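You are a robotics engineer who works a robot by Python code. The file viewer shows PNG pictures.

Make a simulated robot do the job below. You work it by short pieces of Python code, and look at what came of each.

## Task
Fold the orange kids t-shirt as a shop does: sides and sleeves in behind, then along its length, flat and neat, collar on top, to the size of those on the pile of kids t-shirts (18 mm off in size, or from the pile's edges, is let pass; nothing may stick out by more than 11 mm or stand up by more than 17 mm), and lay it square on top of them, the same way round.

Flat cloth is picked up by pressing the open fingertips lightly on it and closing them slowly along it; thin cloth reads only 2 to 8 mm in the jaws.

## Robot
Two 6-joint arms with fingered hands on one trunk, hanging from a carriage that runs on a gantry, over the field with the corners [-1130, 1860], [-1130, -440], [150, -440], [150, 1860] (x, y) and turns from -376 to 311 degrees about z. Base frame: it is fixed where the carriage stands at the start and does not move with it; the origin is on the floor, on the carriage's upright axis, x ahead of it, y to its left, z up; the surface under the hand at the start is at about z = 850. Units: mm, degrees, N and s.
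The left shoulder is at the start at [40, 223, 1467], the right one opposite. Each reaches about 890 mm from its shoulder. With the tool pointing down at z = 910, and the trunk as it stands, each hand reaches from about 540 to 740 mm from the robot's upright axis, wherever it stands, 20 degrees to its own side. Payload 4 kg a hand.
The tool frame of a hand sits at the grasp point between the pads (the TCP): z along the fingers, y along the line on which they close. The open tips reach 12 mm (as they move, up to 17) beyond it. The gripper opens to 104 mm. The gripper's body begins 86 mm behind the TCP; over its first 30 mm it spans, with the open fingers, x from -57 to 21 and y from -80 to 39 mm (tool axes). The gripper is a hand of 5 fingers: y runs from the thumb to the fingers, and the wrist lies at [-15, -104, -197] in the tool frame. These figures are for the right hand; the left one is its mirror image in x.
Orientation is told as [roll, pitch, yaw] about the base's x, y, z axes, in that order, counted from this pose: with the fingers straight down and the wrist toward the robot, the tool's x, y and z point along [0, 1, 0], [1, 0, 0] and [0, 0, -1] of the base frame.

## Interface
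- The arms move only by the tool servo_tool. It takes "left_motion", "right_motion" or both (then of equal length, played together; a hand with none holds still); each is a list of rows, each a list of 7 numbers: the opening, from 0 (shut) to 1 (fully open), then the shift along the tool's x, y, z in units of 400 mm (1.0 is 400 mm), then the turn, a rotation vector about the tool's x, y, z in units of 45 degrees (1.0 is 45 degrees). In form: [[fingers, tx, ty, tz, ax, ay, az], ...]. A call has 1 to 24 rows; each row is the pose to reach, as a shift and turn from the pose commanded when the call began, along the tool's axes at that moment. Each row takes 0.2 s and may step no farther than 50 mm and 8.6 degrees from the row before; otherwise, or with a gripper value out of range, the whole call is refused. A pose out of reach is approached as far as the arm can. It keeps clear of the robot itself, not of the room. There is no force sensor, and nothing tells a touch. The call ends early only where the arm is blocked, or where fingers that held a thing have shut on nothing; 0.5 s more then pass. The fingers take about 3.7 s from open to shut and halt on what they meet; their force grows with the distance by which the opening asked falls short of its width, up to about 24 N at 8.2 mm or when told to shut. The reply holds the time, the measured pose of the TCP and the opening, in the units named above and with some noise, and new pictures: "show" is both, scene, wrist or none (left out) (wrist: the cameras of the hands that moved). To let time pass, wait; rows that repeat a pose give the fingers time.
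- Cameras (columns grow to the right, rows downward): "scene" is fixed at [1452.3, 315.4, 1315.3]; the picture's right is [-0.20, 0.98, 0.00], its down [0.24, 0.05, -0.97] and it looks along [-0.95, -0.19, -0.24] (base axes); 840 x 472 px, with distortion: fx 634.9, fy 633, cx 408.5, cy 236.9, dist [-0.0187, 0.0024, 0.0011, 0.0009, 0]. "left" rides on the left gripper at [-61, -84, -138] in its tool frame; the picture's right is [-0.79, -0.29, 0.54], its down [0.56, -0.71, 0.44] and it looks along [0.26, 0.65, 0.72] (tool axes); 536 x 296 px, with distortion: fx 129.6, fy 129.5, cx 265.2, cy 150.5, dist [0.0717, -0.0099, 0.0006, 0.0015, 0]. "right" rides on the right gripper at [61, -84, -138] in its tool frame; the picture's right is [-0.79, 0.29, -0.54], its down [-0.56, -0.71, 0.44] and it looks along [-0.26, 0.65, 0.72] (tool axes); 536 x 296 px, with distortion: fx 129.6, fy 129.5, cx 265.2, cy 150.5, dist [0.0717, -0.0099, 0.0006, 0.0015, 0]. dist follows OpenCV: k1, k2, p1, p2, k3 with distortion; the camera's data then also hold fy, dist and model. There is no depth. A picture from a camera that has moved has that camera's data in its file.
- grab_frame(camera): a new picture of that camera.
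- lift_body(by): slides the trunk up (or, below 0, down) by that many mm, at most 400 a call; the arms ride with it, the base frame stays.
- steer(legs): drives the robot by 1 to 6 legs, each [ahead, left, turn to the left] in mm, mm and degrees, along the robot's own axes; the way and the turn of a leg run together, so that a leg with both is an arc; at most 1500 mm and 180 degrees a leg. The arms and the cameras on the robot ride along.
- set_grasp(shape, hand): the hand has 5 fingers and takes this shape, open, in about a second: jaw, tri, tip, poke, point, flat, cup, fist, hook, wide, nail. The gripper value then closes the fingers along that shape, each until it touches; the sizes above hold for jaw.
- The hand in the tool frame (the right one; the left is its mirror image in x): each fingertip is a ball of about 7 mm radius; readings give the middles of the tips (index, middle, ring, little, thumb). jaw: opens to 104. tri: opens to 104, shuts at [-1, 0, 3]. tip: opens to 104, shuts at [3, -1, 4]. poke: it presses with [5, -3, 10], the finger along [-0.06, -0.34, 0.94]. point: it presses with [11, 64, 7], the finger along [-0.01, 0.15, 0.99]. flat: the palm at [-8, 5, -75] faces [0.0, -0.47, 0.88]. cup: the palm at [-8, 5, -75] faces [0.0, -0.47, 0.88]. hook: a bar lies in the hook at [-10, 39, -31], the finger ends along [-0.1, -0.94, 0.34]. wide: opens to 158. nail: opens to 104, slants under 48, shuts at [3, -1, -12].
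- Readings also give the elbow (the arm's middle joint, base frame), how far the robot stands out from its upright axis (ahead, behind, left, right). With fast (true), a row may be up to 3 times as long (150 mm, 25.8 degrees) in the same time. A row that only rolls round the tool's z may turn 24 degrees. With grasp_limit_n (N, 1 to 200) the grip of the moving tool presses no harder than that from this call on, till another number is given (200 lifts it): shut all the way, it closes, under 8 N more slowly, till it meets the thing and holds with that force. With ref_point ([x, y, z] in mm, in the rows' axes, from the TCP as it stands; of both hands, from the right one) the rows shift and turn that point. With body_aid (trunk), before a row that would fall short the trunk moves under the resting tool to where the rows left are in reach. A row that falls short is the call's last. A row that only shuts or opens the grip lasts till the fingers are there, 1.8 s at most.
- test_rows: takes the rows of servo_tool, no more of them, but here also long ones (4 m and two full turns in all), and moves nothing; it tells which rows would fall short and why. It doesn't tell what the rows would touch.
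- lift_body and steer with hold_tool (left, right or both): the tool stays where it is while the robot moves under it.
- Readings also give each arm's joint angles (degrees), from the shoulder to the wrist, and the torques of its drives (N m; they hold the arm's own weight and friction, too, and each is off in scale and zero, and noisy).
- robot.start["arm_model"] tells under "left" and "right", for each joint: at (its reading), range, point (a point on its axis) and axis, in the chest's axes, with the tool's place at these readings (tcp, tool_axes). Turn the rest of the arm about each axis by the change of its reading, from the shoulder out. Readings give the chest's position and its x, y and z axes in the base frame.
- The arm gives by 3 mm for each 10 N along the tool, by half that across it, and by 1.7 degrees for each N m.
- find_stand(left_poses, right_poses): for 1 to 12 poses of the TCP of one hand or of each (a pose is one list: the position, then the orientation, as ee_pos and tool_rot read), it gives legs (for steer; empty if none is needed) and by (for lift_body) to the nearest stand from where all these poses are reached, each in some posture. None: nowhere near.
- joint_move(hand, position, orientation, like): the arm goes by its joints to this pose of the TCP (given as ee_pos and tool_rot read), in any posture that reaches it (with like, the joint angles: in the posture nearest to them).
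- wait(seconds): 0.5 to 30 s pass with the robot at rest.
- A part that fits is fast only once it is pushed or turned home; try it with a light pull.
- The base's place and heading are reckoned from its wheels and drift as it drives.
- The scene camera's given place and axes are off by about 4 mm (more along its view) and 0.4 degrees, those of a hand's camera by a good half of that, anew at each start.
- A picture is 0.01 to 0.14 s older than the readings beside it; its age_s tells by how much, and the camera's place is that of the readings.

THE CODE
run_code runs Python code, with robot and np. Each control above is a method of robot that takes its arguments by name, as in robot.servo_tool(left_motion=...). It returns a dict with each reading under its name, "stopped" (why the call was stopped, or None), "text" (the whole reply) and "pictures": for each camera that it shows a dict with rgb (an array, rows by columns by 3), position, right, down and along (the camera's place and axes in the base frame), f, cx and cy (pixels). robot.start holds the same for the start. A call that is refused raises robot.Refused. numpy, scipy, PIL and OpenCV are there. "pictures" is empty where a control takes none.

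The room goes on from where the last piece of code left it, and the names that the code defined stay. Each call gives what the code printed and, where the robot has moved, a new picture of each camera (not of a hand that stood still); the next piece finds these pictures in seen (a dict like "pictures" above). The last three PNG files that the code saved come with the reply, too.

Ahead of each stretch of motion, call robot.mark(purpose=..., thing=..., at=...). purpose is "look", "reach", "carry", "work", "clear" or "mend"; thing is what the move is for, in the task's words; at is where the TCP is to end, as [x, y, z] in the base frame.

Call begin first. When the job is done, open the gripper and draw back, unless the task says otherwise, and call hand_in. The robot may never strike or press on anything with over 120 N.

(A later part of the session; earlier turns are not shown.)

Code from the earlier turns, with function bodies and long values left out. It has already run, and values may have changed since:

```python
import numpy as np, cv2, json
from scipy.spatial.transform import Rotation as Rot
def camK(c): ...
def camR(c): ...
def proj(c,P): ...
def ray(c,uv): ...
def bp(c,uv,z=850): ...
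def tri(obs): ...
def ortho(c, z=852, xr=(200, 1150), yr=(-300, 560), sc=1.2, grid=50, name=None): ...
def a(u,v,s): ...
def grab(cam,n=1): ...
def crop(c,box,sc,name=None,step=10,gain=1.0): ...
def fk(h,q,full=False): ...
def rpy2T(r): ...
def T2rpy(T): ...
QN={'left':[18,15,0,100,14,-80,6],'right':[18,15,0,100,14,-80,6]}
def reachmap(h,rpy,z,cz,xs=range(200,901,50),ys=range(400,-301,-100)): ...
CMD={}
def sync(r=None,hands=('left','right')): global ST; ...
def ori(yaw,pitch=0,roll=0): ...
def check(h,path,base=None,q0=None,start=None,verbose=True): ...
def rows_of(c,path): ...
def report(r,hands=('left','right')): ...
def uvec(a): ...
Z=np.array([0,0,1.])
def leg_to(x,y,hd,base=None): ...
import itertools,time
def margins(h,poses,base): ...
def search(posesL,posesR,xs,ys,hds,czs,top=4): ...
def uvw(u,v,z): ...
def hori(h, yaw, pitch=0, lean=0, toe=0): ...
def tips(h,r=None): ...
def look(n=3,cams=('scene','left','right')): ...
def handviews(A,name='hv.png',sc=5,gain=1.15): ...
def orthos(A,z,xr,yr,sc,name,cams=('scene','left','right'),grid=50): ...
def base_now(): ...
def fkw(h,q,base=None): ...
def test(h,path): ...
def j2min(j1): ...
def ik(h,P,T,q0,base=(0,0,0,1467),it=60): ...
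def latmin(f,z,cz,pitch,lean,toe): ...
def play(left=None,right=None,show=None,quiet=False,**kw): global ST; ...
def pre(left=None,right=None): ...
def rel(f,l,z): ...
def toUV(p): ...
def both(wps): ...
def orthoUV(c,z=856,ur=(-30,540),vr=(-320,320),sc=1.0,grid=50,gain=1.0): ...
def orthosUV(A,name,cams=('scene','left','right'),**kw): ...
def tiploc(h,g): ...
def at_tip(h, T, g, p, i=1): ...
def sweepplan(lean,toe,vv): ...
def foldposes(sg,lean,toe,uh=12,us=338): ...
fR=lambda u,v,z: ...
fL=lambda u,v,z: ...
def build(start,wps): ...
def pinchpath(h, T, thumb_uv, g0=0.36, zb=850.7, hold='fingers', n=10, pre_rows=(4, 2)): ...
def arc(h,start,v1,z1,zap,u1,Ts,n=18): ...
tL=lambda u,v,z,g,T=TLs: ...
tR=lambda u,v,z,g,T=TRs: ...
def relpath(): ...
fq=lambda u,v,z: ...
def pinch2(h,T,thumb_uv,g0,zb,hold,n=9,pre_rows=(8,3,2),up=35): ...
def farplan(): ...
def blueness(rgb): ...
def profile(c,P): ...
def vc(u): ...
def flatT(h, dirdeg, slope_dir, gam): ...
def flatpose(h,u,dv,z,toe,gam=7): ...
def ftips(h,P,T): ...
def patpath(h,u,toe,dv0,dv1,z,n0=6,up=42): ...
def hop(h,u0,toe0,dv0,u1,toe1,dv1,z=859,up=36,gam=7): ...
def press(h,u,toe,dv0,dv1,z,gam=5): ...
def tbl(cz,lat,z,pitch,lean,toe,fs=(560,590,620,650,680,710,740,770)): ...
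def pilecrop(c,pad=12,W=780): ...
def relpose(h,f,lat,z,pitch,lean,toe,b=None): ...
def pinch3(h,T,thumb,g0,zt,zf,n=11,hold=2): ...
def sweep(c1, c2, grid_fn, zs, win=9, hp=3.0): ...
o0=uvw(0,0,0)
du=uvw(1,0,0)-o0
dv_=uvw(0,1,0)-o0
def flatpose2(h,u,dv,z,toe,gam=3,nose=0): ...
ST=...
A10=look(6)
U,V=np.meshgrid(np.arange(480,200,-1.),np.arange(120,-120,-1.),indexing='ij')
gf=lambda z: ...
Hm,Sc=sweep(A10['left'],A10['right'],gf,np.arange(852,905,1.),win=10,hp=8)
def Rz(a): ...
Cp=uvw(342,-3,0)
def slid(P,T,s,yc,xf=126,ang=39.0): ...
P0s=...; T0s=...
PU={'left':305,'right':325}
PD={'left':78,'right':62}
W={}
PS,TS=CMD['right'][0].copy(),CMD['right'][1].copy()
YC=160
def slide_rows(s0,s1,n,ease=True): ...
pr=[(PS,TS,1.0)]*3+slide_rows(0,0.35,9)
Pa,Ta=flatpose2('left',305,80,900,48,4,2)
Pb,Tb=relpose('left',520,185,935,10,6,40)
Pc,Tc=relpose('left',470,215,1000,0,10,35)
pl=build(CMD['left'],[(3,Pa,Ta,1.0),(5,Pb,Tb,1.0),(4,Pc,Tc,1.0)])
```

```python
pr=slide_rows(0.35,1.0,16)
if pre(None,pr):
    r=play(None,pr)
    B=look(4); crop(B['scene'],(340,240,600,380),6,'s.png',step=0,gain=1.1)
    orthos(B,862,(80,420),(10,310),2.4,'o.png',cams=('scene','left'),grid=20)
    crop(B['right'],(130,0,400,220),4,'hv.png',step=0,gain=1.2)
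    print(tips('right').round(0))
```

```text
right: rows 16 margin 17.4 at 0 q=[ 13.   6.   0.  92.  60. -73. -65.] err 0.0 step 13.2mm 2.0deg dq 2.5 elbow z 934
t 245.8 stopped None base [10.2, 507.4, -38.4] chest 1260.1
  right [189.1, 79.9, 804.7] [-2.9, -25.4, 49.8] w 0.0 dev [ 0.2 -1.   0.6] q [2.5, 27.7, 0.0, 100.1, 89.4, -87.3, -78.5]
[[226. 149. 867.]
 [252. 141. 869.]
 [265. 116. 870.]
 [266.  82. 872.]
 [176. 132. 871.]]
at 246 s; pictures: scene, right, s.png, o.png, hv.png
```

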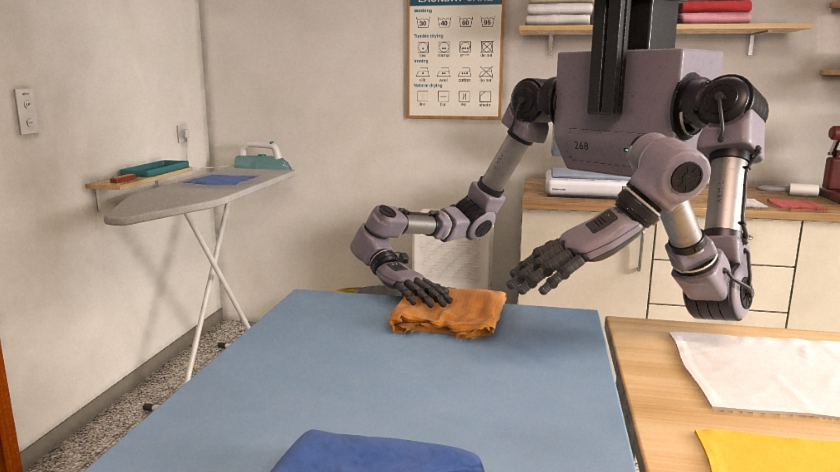

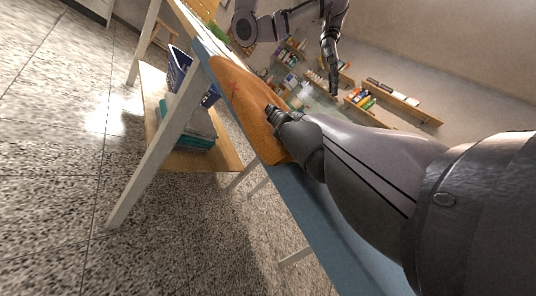

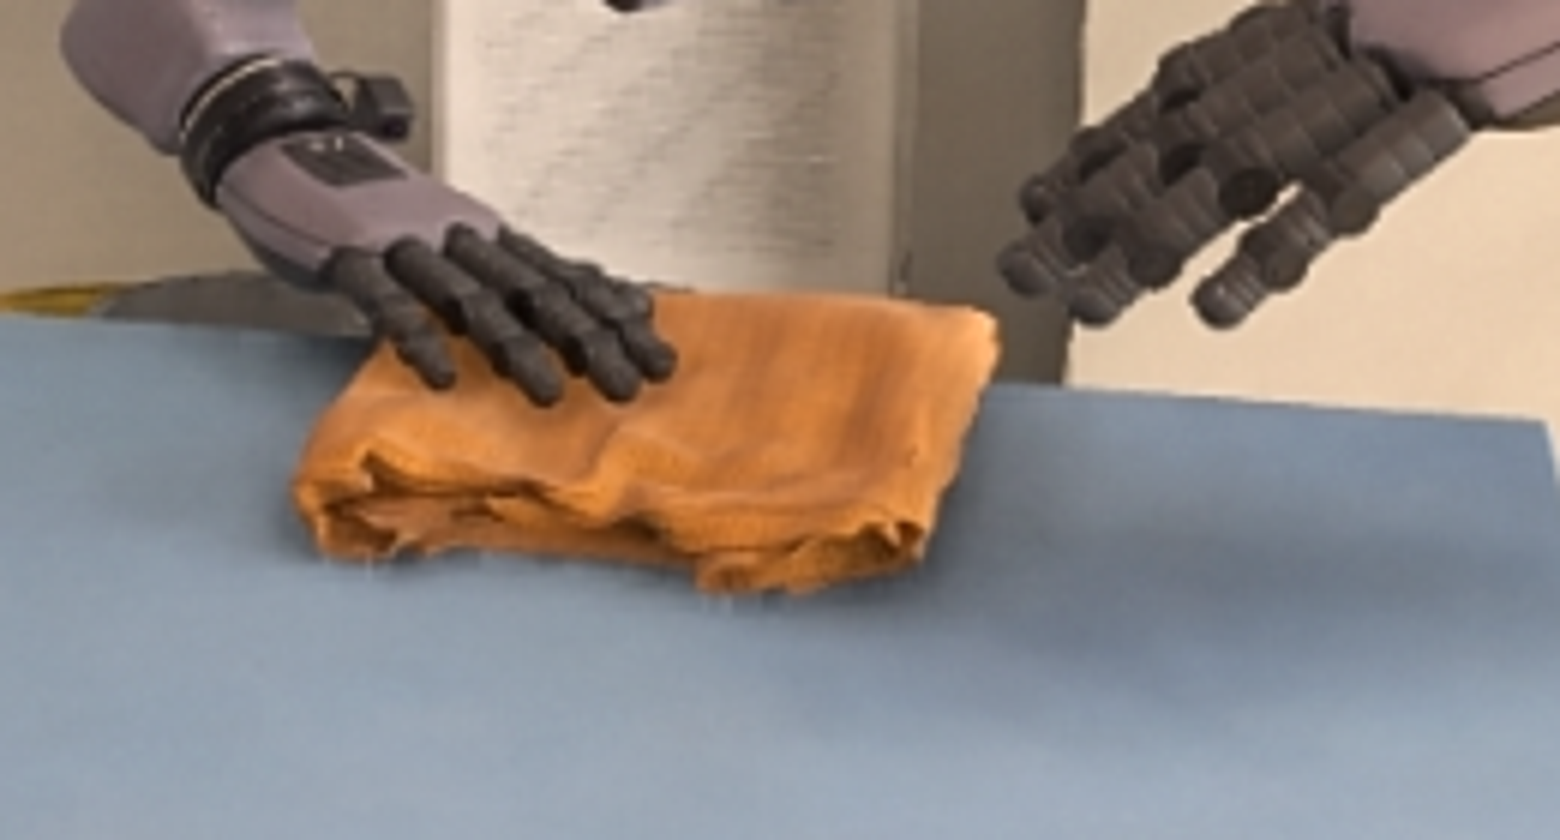

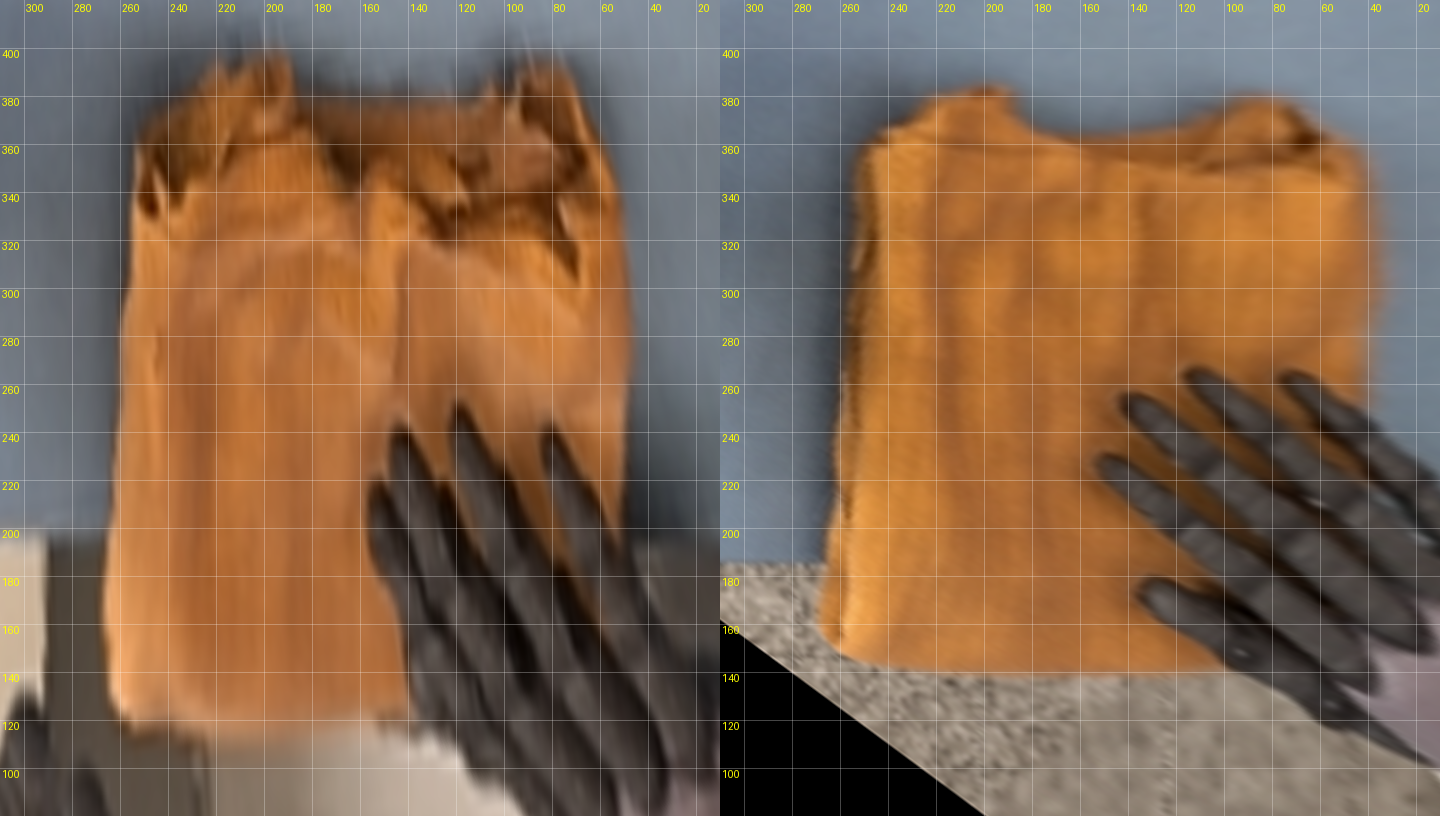

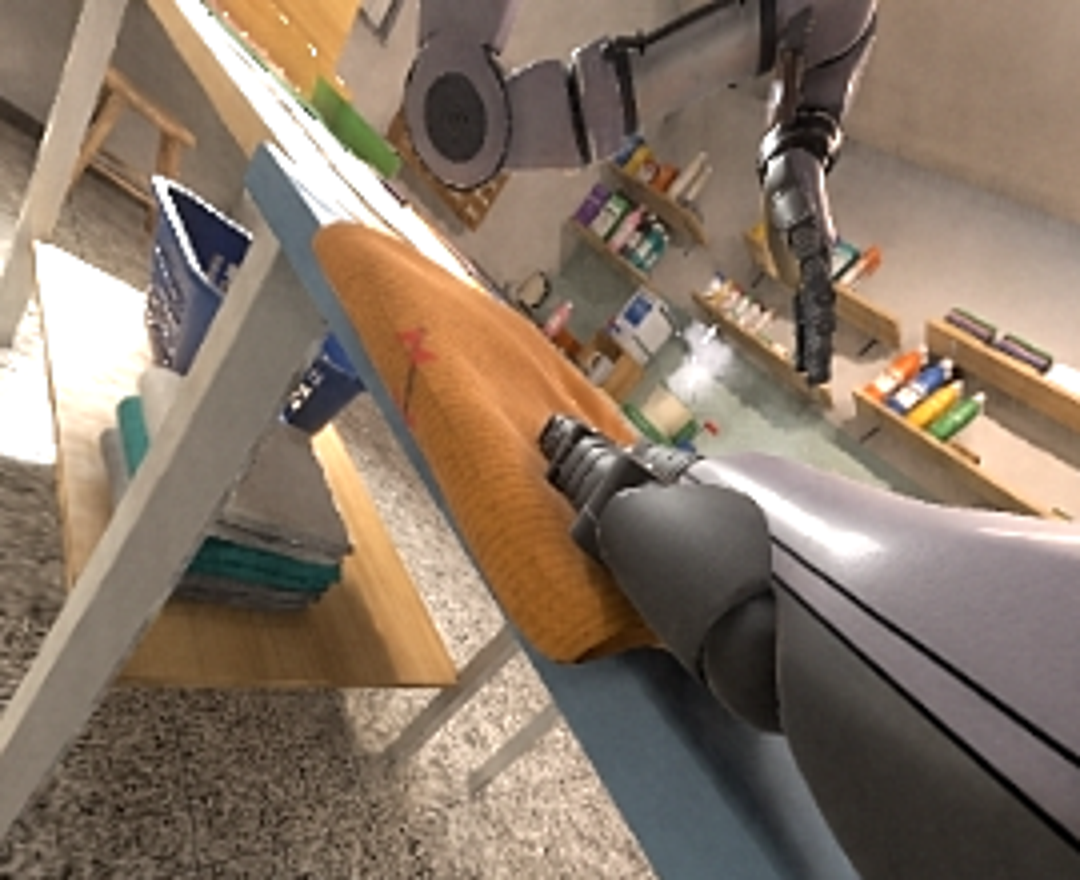

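```python
def ray(c,px):
    p=np.array([[px]],np.float64); K=np.array([[c['f'],0,c['cx']],[0,c['fy'],c['cy']],[0,0,1]])
    x,y=cv2.undistortPointsIter(p,K,np.array(c['dist'],float),None,None,(3,100,1e-8))[0,0]
    d=np.array([x,y,1])@camR(c); return np.array(c['position'],float),d/np.linalg.norm(d)
def hit(c,px,axis,val):
    o,d=ray(c,px); return o+d*(val-o[axis])/d[axis]
c=B['right']; print('cam',np.round(c['position']))
f=lambda X,Y:(130+X/4-.5,Y/4-.5)
print('logo',hit(c,f(415,345),1,157).round(1))
for nm,px,y in (('far corner low',(313,245),258),('far corner top',(345,224),258),('low sil mid',(400,420),157),('low sil',(460,540),110),('near corner',(555,660),62)): print(nm,hit(c,f(*px),1,y).round(1))
for px in ((270,143),(620,690),(700,790)): print('table edge',hit(c,f(*px),2,850).round(1))
```

```text
cam [ 52.  22. 891.]
logo [133.5 157.  864.9]
far corner low [141.5 258.  853.2]
far corner top [147.5 258.  866.1]
low sil mid [142.1 157.  844.8]
low sil [143.8 110.  840.1]
near corner [134.7  62.  849.5]
table edge [183.3 484.5 850. ]
table edge [152.   54.7 850. ]
table edge [156.7  30.9 850. ]
at 246 s; pictures: none, as the robot has not moved
```

```python
ray_od=ray
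def ray(c,uv): return ray_od(c,uv)[1]
def hit(c,px,axis,val):
    o,d=ray_od(c,px); return o+d*(val-o[axis])/d[axis]
def Tl(yaw,pitch,lean=0): return hori('left',yaw,pitch,lean,0)
def laypath(pb,lean=0):
    return [(np.array([878,330,1135.]),Tl(-91.8,0,lean)),(np.array([879,275,1097.]),Tl(-91.8,pb*0.15,lean)),(np.array([877,200,1050.]),Tl(-91.8,pb*0.45,lean)),(np.array([875,130,985.]),Tl(-91.8,pb*0.8,lean)),(np.array([873,69,922.]),Tl(-91.8,pb,lean)),(np.array([872,20,930.]),Tl(-91.8,pb,lean))]
for pb in (-25,-40):
    print(pb,search(laypath(pb),None,[145],[0,75,150,225,300],[-30,-45,-60],[1260,1320,1380],top=5))
grip=[(np.array([100,158,858.]),Tl(0,60)),(np.array([151,158,856.]),Tl(0,60)),(np.array([185,158,960.]),Tl(0,35)),(np.array([250,158,1060.]),Tl(0,12)),(np.array([290,158,1135.]),Tl(0,0))]
print(search(grip,None,[-300,-350,-400,-450],[50,0,-50,-100],[-15,0,15],[1260,1320],top=10))
```

```text
-25 [(3.5, (145, 0, -30, 1380)), (2.7, (145, 225, -45, 1260)), (-0.2, (145, 75, -30, 1380)), (-0.2, (145, 75, -30, 1320)), (-0.2, (145, 0, -45, 1380))]
-40 [(-0.2, (145, 75, -30, 1320)), (-0.2, (145, 0, -45, 1380)), (-0.2, (145, 0, -45, 1260)), (-0.4, (145, 150, -45, 1260)), (-0.5, (145, 300, -45, 1380))]
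[(12.6, (-450, -100, -15, 1260)), (12.2, (-450, -50, -15, 1260)), (np.float64(10.5), (-450, 0, -15, 1260)), (8.8, (-450, -50, -15, 1320)), (np.float64(8.8), (-450, -100, 0, 1320)), (np.float64(8.5), (-450, -100, 0, 1260)), (np.float64(8.4), (-400, -100, 0, 1320)), (np.float64(8.0), (-400, -100, 0, 1260)), (np.float64(7.9), (-350, -100, 0, 1320)), (7.0, (-400, -100, -15, 1320))]
at 246 s; pictures: none, as the robot has not moved
```

```python
def show(h,poses,b):
    q=np.array(QN[h],float); s=''
    for P,T in poses:
        q,e,mg=ik(h,P,T,q,b,it=60); s+=f' | m{mg:.0f} e{e:.0f} q{np.round(q[[0,1,3,4,5,6]]).astype(int).tolist()}'
    print(b,s)
def Tl2(yaw,pitch,skew):
    # skew>0: the hand is turned about its closing axis so the wrist lies inboard (toward the robot)
    return Tl(yaw,pitch,0)@Rot.from_euler('y',skew,degrees=True).as_matrix()
T=Tl2(-90,0,15); print('wrist offset',T@np.array([15,-104,-197]))
def laypath(pb,sk=0):
    return [(np.array([878,330,1135.]),Tl2(-91.8,0,sk)),(np.array([879,275,1097.]),Tl2(-91.8,pb*0.15,sk)),(np.array([877,200,1050.]),Tl2(-91.8,pb*0.45,sk)),(np.array([875,130,985.]),Tl2(-91.8,pb*0.8,sk)),(np.array([873,69,922.]),Tl2(-91.8,pb,sk)),(np.array([872,20,930.]),Tl2(-91.8,pb,sk))]
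for sk in (0,15,25):
  for pb in (-25,-40):
    res=search(laypath(pb,sk),None,[145],[0,75,150,225],[-15,-30,-45,-60],[1260,1320,1380],top=4); print(sk,pb,[(float(a),b_) for a,b_ in res])
show('left',laypath(-30,0),(145,100,-45,1300)); show('left',laypath(-30,15),(145,100,-45,1300))
```

```text
wrist offset [-36.49846449 104.         194.16967346]
0 -25 [(3.5, (145, 0, -30, 1380)), (2.7, (145, 225, -45, 1260)), (-0.2, (145, 75, -30, 1380)), (-0.2, (145, 75, -30, 1320))]
0 -40 [(-0.1, (145, 150, -15, 1260)), (-0.2, (145, 75, -30, 1320)), (-0.2, (145, 0, -45, 1380)), (-0.2, (145, 0, -45, 1260))]
15 -25 [(22.5, (145, 0, -30, 1380)), (16.3, (145, 75, -30, 1380)), (15.4, (145, 0, -30, 1320)), (13.7, (145, 75, -30, 1320))]
15 -40 [(16.3, (145, 0, -30, 1380)), (10.7, (145, 0, -30, 1320)), (8.6, (145, 75, -30, 1320)), (5.4, (145, 75, -30, 1380))]
25 -25 [(25.9, (145, 0, -30, 1380)), (22.9, (145, 0, -30, 1320)), (20.4, (145, 75, -30, 1320)), (20.1, (145, 75, -30, 1380))]
25 -40 [(21.4, (145, 0, -30, 1380)), (16.2, (145, 75, -30, 1320)), (16.2, (145, 0, -30, 1320)), (15.2, (145, 75, -30, 1380))]
(145, 100, -45, 1300)  | m31 e31 q[-1, 99, 68, 133, -80, -71] | m37 e5 q[-3, 97, 76, 127, -74, -65] | m8 e0 q[-38, 123, 79, 156, -49, -74] | m0 e53 q[-59, 143, 71, 164, -42, -74] | m0 e127 q[-66, 147, 62, 164, -40, -70] | m0 e165 q[-66, 147, 60, 164, -42, -67]
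(145, 100, -45, 1300)  | m44 e155 q[-1, 103, 94, 114, -52, -49] | m42 e100 q[-13, 105, 96, 114, -42, -50] | m43 e8 q[-2, 87, 101, 91, -62, -44] | m16 e0 q[24, 44, 95, 46, -99, -50] | m16 e0 q[31, 25, 81, 22, -99, -60] | m17 e0 q[37, 18, 75, 15, -98, -60]
at 246 s; pictures: none, as the robot has not moved
```

```python
SK=12; GY=157
def torel(P,T,b): R=Rz(-b[2]); return R@(np.array(P)-np.array([b[0],b[1],b[3]])),R@T
def toabs(P,T,b): R=Rz(b[2]); return R@np.array(P)+np.array([b[0],b[1],b[3]]),R@T
def plan(bg,bl,verbose=True):
    A_=(np.array([70,GY,868.]),Tl2(0,66,SK),0.6)
    w=[(4,np.array([149,GY,856.]),Tl2(0,68,SK),0.55),(4,np.array([165,GY,925.]),Tl2(0,45,SK),0),(4,np.array([215,GY,1005.]),Tl2(0,22,SK),0),(4,np.array([270,GY,1080.]),Tl2(0,5,SK),0)]
    p1=build(A_,w); m1,e1,q=check('left',p1,base=bg,q0=[10,25,0,100,0,-30,0],start=A_,verbose=verbose)
    b2=(bg[0],bg[1],bg[2],bl[3]); up=bl[3]-bg[3]
    S=(p1[-1][0]+Z*up,p1[-1][1],0)
    Pe,Te=toabs(*torel([878,320,1150.],Tl2(-91.8,0,SK),bl),b2)
    p2=build(S,[(14,Pe,Te,0)]); m2,e2,q=check('left',p2,base=b2,q0=q,start=S,verbose=verbose)
    S=(np.array([878,320,1150.]),Tl2(-91.8,0,SK),0)
    p3=build(S,[(4,P,T,0) for P,T in laypath(-35,SK)[1:]]); m3,e3,q=check('left',p3,base=bl,q0=q,start=S,verbose=verbose)
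    if verbose: print('  carry pose',Pe.round(0),'end q',q.round(0))
    return (m1,e1),(m2,e2),(m3,e3)
for bg in ((-450,-100,-15,1260),(-420,-100,0,1260),(-400,-120,-8,1260)):
    print(bg); plan(bg,(143,0,-30,1380))
for bl in ((143,50,-30,1380),(143,-50,-25,1380),(143,0,-30,1420),(130,0,-33,1380)):
    print(bl,np.round(plan((-450,-100,-15,1260),bl,False),1).tolist())
```

```text
(-450, -100, -15, 1260)
left: rows 16 margin 18.8 at 15 q=[ 46.  15.   0.  91.  -5. -96.   2.] err 0.0 step 27.6mm 5.8deg dq 31.5 elbow z 925
left: rows 14 margin 18.4 at 13 q=[ 37.  64.   0.  65.  88. -97. -80.] err 0.0 step 23.6mm 5.5deg dq 10.2 elbow z 1164
left: rows 20 margin 17.0 at 9 q=[ 34.  32.   0.  77.  39. -98. -72.] err 0.0 step 26.0mm 3.1deg dq 7.7 elbow z 1140
  carry pose [ 177.  399. 1150.] end q [ 46.   6.   0.  47.   3. -83. -73.]
(-420, -100, 0, 1260)
left: rows 16 margin 0.0 at 7 q=[   0.   15.    0.  113.  164.   33. -161.] err 142.3 step 27.6mm 5.8deg dq 62.9 elbow z 915
left: rows 14 margin 0.0 at 0 q=[  47.   16.    0.   92.  164.   92. -172.] err 537.2 step 39.8mm 4.4deg dq 162.1 elbow z 1174
left: rows 20 margin 0.0 at 0 q=[ -53.  126.    0.   48.  164.  -69. -116.] err 265.9 step 26.0mm 3.1deg dq 6.8 elbow z 1470
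  carry pose [  57.  545. 1150.] end q [-66. 147.   0.  69. 164. -18. -74.]
(-400, -120, -8, 1260)
left: rows 16 margin 16.1 at 15 q=[ 44.   7.   0.  96.  -8. -99.  -3.] err 0.0 step 27.6mm 5.8deg dq 44.5 elbow z 916
left: rows 14 margin 15.4 at 1 q=[  41.   17.    0.  101.    8. -100.   -7.] err 0.0 step 28.5mm 5.0deg dq 10.9 elbow z 1150
left: rows 20 margin 17.0 at 9 q=[ 34.  32.   0.  77.  39. -98. -72.] err 0.0 step 26.0mm 3.1deg dq 7.7 elbow z 1140
  carry pose [ 162.  452. 1150.] end q [ 46.   6.   0.  47.   3. -83. -73.]
(143, 50, -30, 1380) [[18.8, 0.0], [18.8, 0.0], [15.7, 0.0]]
(143, -50, -25, 1380) [[18.8, 0.0], [9.2, 0.0], [10.6, 0.0]]
(143, 0, -30, 1420) [[18.8, 0.0], [19.0, 0.0], [22.1, 0.0]]
(130, 0, -33, 1380) [[18.8, 0.0], [18.7, 0.0], [19.1, 0.0]]
at 246 s; pictures: none, as the robot has not moved
```

```python
def gripw(pg):
    A_=(np.array([60,GY,960.]),Tl2(0,pg-20,SK),0.6)
    w=[(4,np.array([85,GY,866.]),Tl2(0,pg-2,SK),0.55),(3,np.array([149,GY,856.]),Tl2(0,pg,SK),0.55),(4,np.array([165,GY,925.]),Tl2(0,pg*0.66,SK),0),(4,np.array([215,GY,1005.]),Tl2(0,22,SK),0),(4,np.array([270,GY,1080.]),Tl2(0,5,SK),0)]
    return A_,build(A_,w)
def qtrace(h,path,b,q0):
    q=np.array(q0,float); Q=[];E=0;M=999
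    for P,T,g in path:
        q,e,mg=ik(h,P,T,q,b,it=40); Q.append(q.copy()); E=max(E,e); M=min(M,mg)
    return np.array(Q),E,M
res=[]
for pg in (58,66):
  for bg in itertools.product((-450,-380),(-160,-80,0),(-30,-15,0),(1200,1260)):
    Q,E,M=qtrace('left',gripw(pg)[1],bg,[10,15,0,100,0,-50,0])
    if E<1: res.append((round(abs(np.diff(Q,axis=0)).max(),1),pg,bg,round(M),round(Q[:,5].max()),Q[6].round(0).tolist()))
res.sort()
for x in res[:16]: print(x)
```

```text
(np.float64(14.3), 58, (-450, -80, -30, 1260), 16, -48, [-27.0, 30.0, 0.0, 92.0, -93.0, -50.0, 124.0])
(np.float64(15.1), 66, (-450, -80, -30, 1260), 16, -49, [-25.0, 29.0, 0.0, 85.0, -105.0, -56.0, 135.0])
(np.float64(18.5), 66, (-450, 0, -30, 1260), 10, -44, [-18.0, 17.0, 0.0, 86.0, -112.0, -52.0, 128.0])
(np.float64(18.7), 66, (-380, -160, -15, 1200), 4, -40, [-28.0, 34.0, 0.0, 99.0, -105.0, -45.0, 134.0])
(np.float64(19.7), 66, (-380, 0, -30, 1260), 0, -42, [-28.0, 14.0, 0.0, 93.0, -116.0, -55.0, 128.0])
(np.float64(19.8), 58, (-450, 0, -30, 1260), 10, -43, [-19.0, 17.0, 0.0, 92.0, -100.0, -46.0, 115.0])
(np.float64(20.1), 66, (-450, 0, -30, 1200), 3, -46, [-20.0, 19.0, 0.0, 98.0, -102.0, -50.0, 115.0])
(np.float64(20.8), 58, (-380, 0, -30, 1260), 0, -39, [-29.0, 13.0, 0.0, 99.0, -105.0, -48.0, 117.0])
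(np.float64(21.0), 58, (-380, -160, -15, 1260), 12, -33, [-27.0, 31.0, 0.0, 93.0, -106.0, -39.0, 134.0])
(np.float64(21.1), 58, (-450, 0, -30, 1200), 3, -45, [-21.0, 19.0, 0.0, 103.0, -88.0, -46.0, 101.0])
(np.float64(21.7), 66, (-380, -160, -15, 1260), 12, -35, [-25.0, 29.0, 0.0, 87.0, -118.0, -46.0, 146.0])
(np.float64(22.6), 58, (-450, -160, -15, 1200), 14, -31, [-17.0, 33.0, 0.0, 95.0, -91.0, -33.0, 118.0])
(np.float64(25.2), 66, (-450, -160, -15, 1200), 14, -32, [-16.0, 33.0, 0.0, 90.0, -107.0, -38.0, 135.0])
(np.float64(27.2), 58, (-450, -160, -15, 1260), 20, -27, [-15.0, 30.0, 0.0, 84.0, -108.0, -33.0, 135.0])
(np.float64(27.8), 66, (-450, -160, -15, 1260), 20, -28, [-13.0, 29.0, 0.0, 78.0, -121.0, -41.0, 148.0])
(np.float64(29.1), 58, (-450, -80, -15, 1200), 10, -27, [-12.0, 18.0, 0.0, 97.0, -95.0, -29.0, 106.0])
at 246 s; pictures: none, as the robot has not moved
```

```python
BG=(-450,-80,-30,1260.1); b=base_now()
Pr,Tr=CMD['right'][:2]; ex=np.array([1.,0,0])
Pq,Tq=relpose('right',450,240,1000,8,8,40)
pr=build(CMD['right'],[(3,Pr-ex*10+Z*0.5,Tr,1.0),(1,Pr-ex*10+Z*3,Tr,1.0),(3,Pr-ex*10+Z*50,Tr,1.0),(9,Pq,Tq,1.0)])
Pl,Tl_=toabs(*torel([60,GY,1010.],Tl2(0,38,SK),BG),b); print(Pl)
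pl=build(CMD['left'],[(16,Pl,Tl_,1.0)])
ok=pre(pl,pr); Q,E,M=qtrace('left',pl,b,ST['left_joint angles']); print(Q[::3].round(0))
if ok:
    robot.mark(purpose="reach",thing="fold end of the folded orange kids t-shirt",at=[149.,float(GY),856.])
    r=play(pl,pr)
    r=robot.set_grasp(shape='jaw',hand='left'); sync(r)
    r=robot.steer(legs=[leg_to(*BG[:3])]); sync(r); report(r); print(base_now())
    B=look(4); crop(B['scene'],(340,240,600,380),6,'s.png',step=0,gain=1.1)
    orthos(B,862,(80,420),(10,310),2.4,'o.png',cams=('scene','left'),grid=20)
```

```text
[ 547.35394909  666.08050401 1010.        ]
left: rows 16 margin 0.0 at 4 q=[  2.  28.   0. 144.  28. -94.  13.] err 52.7 step 22.4mm 5.2deg dq 24.9 elbow z 947
right: rows 16 margin 11.1 at 15 q=[ 11.  33.   0. 133.  61. -90.  -1.] err 0.0 step 20.9mm 5.5deg dq 8.9 elbow z 958
left hand would fall short row 5, 6, 7, 8, 9, 10, 11, 12, 13, 14, 15, 16 (row 5: joint 3 at its end (1 is at the shoulder); short by 6.0 mm and 1.0 degrees; the last pose is in reach with the trunk moved by 50.0 mm; with body_aid the robot looks for a place from which the rows are in reach)
[[  19.   14.    0.  131.   41. -110.   -1.]
 [   7.   22.    0.  142.   31. -100.    8.]
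 [ -15.   47.    0.  144.   19.  -76.   33.]
 [ -38.   65.    0.  144.   -8.  -66.   67.]
 [ -46.   62.    0.  144.  -31.  -73.   80.]
 [ -48.   54.    0.  142.  -45.  -78.   87.]]
at 246 s; pictures: scene
```

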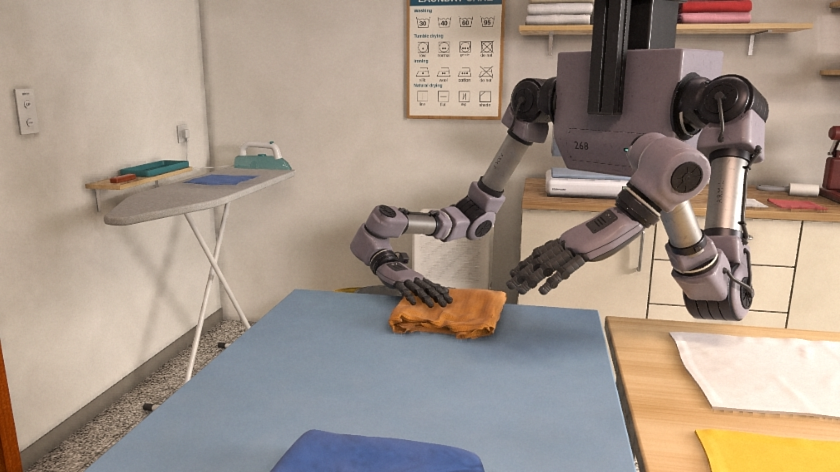

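```python
if pre(None,pr):
    r=play(None,pr)
    robot.mark(purpose="reach",thing="fold end of the folded orange kids t-shirt",at=[149.,float(GY),856.])
    r=robot.set_grasp(shape='jaw',hand='left'); sync(r)
    r=robot.steer(legs=[leg_to(*BG[:3])]); sync(r); report(r); print(base_now())
    B=look(4); crop(B['scene'],(340,240,600,380),6,'s.png',step=0,gain=1.1)
    b=base_now()
    pl=build(CMD['left'],[(7,np.array([105,60,985.]),Tl2(-28,8,SK*0.3),0.8),(6,np.array([125,GY,975.]),Tl2(0,15,SK),0.62)])
    pre(pl,None); Q,E,M=qtrace('left',pl,b,ST['left_joint angles']); print(Q[::3].round(0))
```

```text
right: rows 16 margin 11.1 at 15 q=[ 11.  33.   0. 133.  61. -90.  -1.] err 0.0 step 20.9mm 5.5deg dq 8.9 elbow z 958
t 249.5 stopped None base [10.2, 507.4, -38.4] chest 1260.1
  right [212.1, 37.9, 1000.7] [8.0, -8.0, 1.7] w 0.0 dev [-0.1 -0.4  0.7] q [11.4, 33.4, 0.0, 132.8, 61.4, -90.3, -1.2]
t 254.4 stopped None base [-435.0, -70.6, -28.9] chest 1260.1
  left [81.1, -109.5, 999.9] [-10.0, -0.2, -63.8] w 98.8 dev [0. 0. 0.] q [21.5, 13.0, 0.0, 127.2, 44.3, -112.2, -2.5]
  right [-156.3, -498.7, 1000.4] [8.0, -8.0, 11.1] w 0.0 dev [0. 0. 0.] q [11.3, 33.6, 0.0, 132.8, 61.5, -90.1, -1.1]
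(-434.6, -70.8, -28.853715494192997, 1260.1)
left: rows 13 margin 1.3 at 7 q=[-28.  76.   0. 143.  18. -63.  64.] err 43.5 step 28.1mm 5.7deg dq 22.8 elbow z 955
left hand would fall short row 7, 8, 9, 10, 11, 12, 13 (row 7: joint 3 at its end (1 is at the shoulder); short by 23.0 mm and 6.0 degrees; the last pose is in reach with the trunk moved by 50.0 mm; with body_aid the robot looks for a place from which the rows are in reach)
[[  18.   15.    0.  131.   41. -110.    0.]
 [   3.   36.    0.  140.   38.  -92.   17.]
 [ -26.   76.    0.  142.   21.  -61.   61.]
 [ -30.   71.    0.  142.   11.  -71.   69.]
 [ -31.   69.    0.  139.   -0.  -83.   78.]]
at 254 s; pictures: scene, right, left, s.png
```

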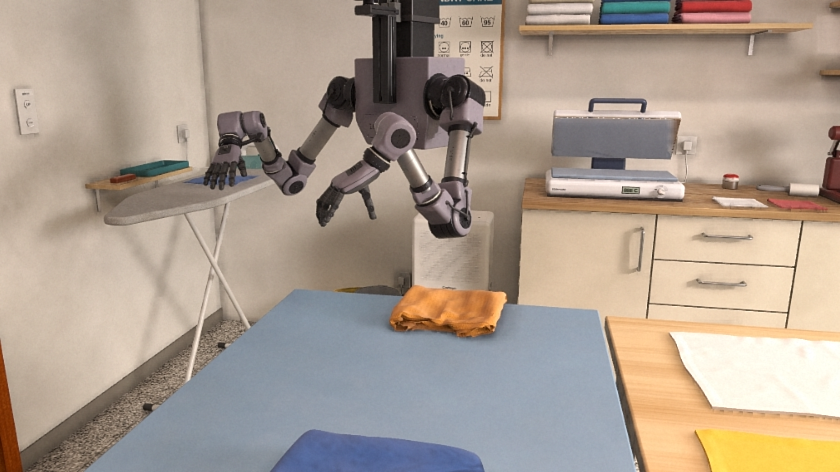

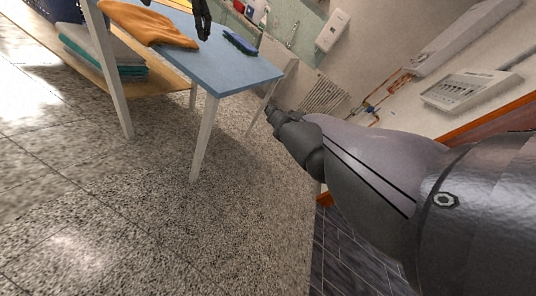

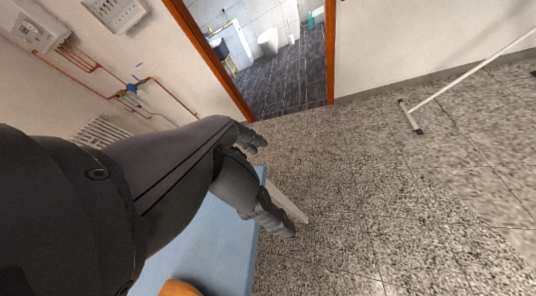

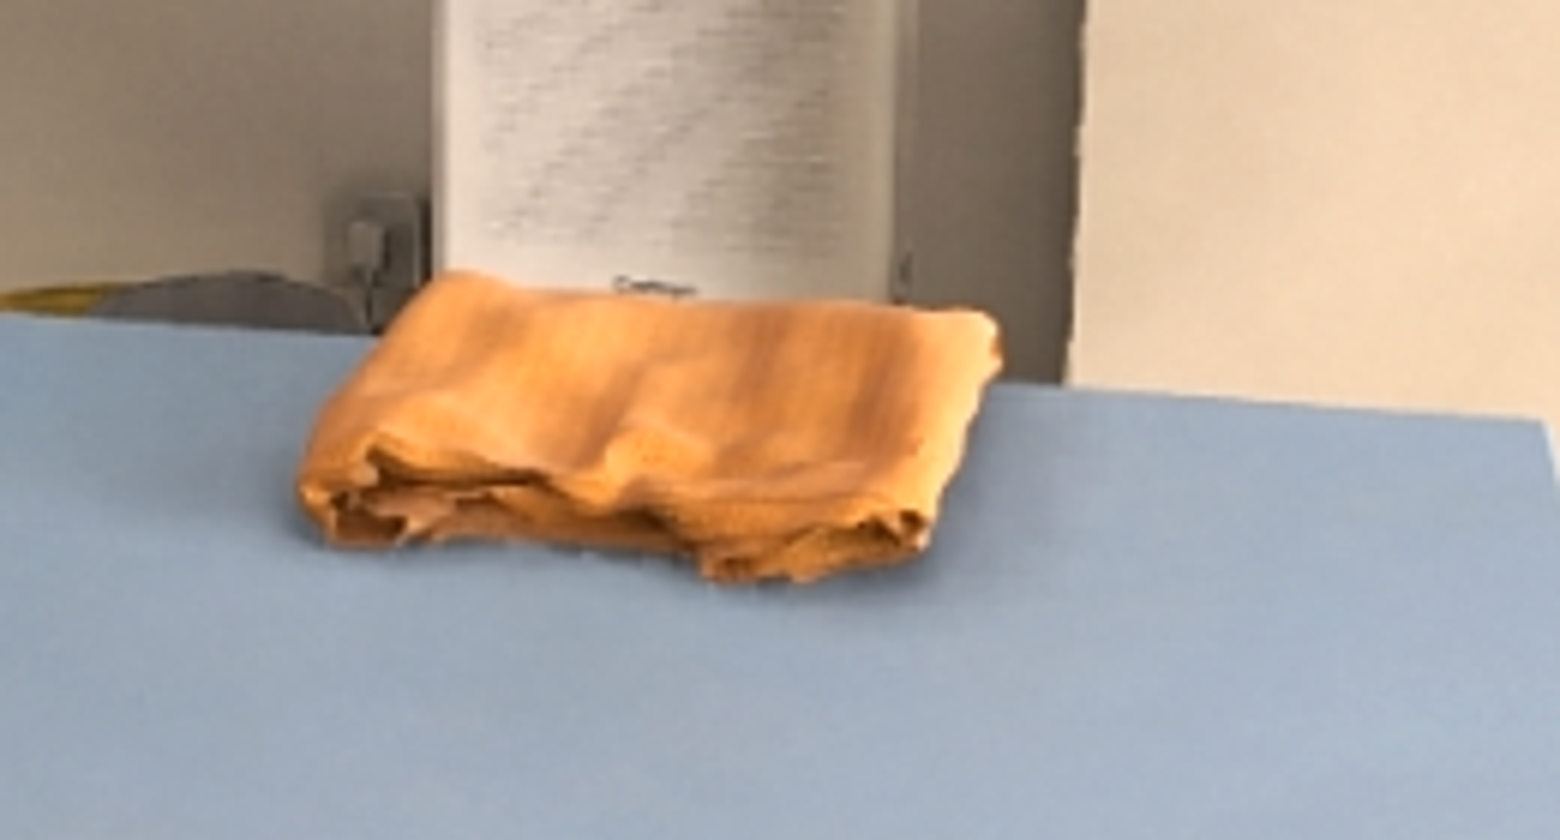

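```python
for w in ([(6,np.array([112,-10,915.]),Tl2(-42,14,2),0.8),(6,np.array([105,100,885.]),Tl2(-16,32,8),0.62),(6,np.array([92,GY,880.]),Tl2(0,48,SK),0.6)],
          [(6,np.array([120,-20,925.]),Tl2(-48,10,0),0.8),(6,np.array([112,100,905.]),Tl2(-22,25,6),0.62),(6,np.array([95,GY,890.]),Tl2(0,42,SK),0.6)]):
    pl=build(CMD['left'],w); print(pre(pl,None)); Q,E,M=qtrace('left',pl,b,ST['left_joint angles']); print(Q[2::3].round(0))
```

```text
left: rows 18 margin 8.1 at 0 q=[  17.   15.    0.  130.   41. -107.   -2.] err 0.0 step 25.8mm 5.7deg dq 13.2 elbow z 944
True
[[  7.  21.   0. 132.  36. -91.  -1.]
 [-11.  29.   0. 133.  23. -66.   8.]
 [-26.  31.   0. 130.  -3. -46.  29.]
 [-35.  32.   0. 122. -39. -38.  66.]
 [-39.  32.   0. 117. -63. -42.  91.]
 [-38.  27.   0. 111. -78. -49. 103.]]
left: rows 18 margin 7.4 at 0 q=[  18.   15.    0.  129.   42. -108.   -3.] err 0.0 step 23.7mm 5.3deg dq 16.7 elbow z 950
True
[[ 10.  21.   0. 130.  40. -94.  -2.]
 [ -4.  33.   0. 130.  35. -72.   4.]
 [-24.  45.   0. 132.  12. -50.  30.]
 [-40.  53.   0. 127. -25. -41.  73.]
 [-41.  41.   0. 123. -46. -45.  82.]
 [-37.  28.   0. 117. -65. -50.  89.]]
at 254 s; pictures: scene
```

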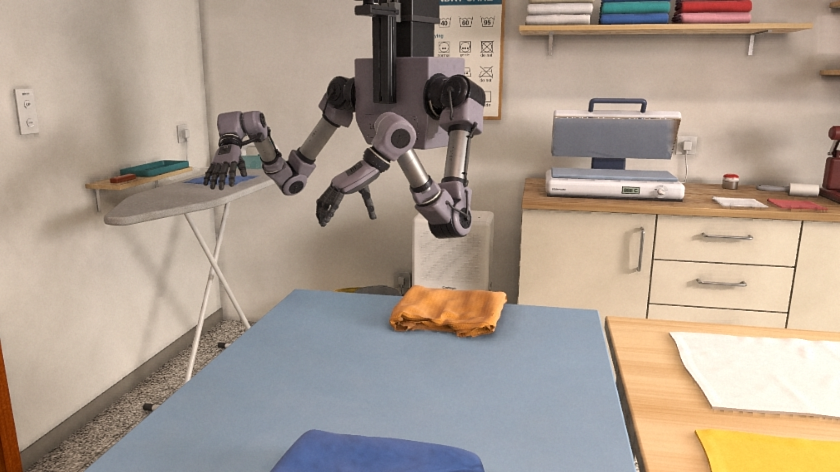

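```python
w=[(6,np.array([110,-10,920.]),Tl2(-42,14,2),0.8),(6,np.array([100,100,897.]),Tl2(-16,32,8),0.62),(6,np.array([88,GY,882.]),Tl2(0,50,SK),0.6)]
pl=build(CMD['left'],w)
if pre(pl,None):
    r=play(pl[:13],None,quiet=True,show='wrist'); Bm=r['pictures']['left']
    r=play(pl[13:],None)
    B=look(4); crop(B['left'],(150,0,450,296),4,'hv.png',step=20,gain=1.2); crop(B['right'],(60,0,300,110),6,'s.png',step=20,gain=1.2)
    crop(Bm,(150,0,450,296),4,'o.png',step=20,gain=1.2); print(np.round(B['left']['position']),np.round(Bm['position']),tips('left').round(0))
```

```text
left: rows 18 margin 8.0 at 0 q=[  17.   15.    0.  130.   41. -107.   -2.] err 0.0 step 25.2mm 5.7deg dq 12.7 elbow z 944
t 258.9 stopped None base [-435.1, -71.0, -28.9] chest 1260.2
  left [88.1, 156.1, 881.7] [12.1, -50.3, -0.1] w 62.5 dev [ 0.1 -0.9 -0.3] q [-38.3, 26.7, 0.0, 110.3, -82.5, -50.0, 106.5]
[-59.  67. 894.] [-58.  65. 948.] [[117. 149. 908.]
 [115. 167. 910.]
 [108. 185. 916.]
 [ 95. 204. 925.]
 [ 65. 157. 850.]]
at 259 s; pictures: scene, left, hv.png, s.png, o.png
```

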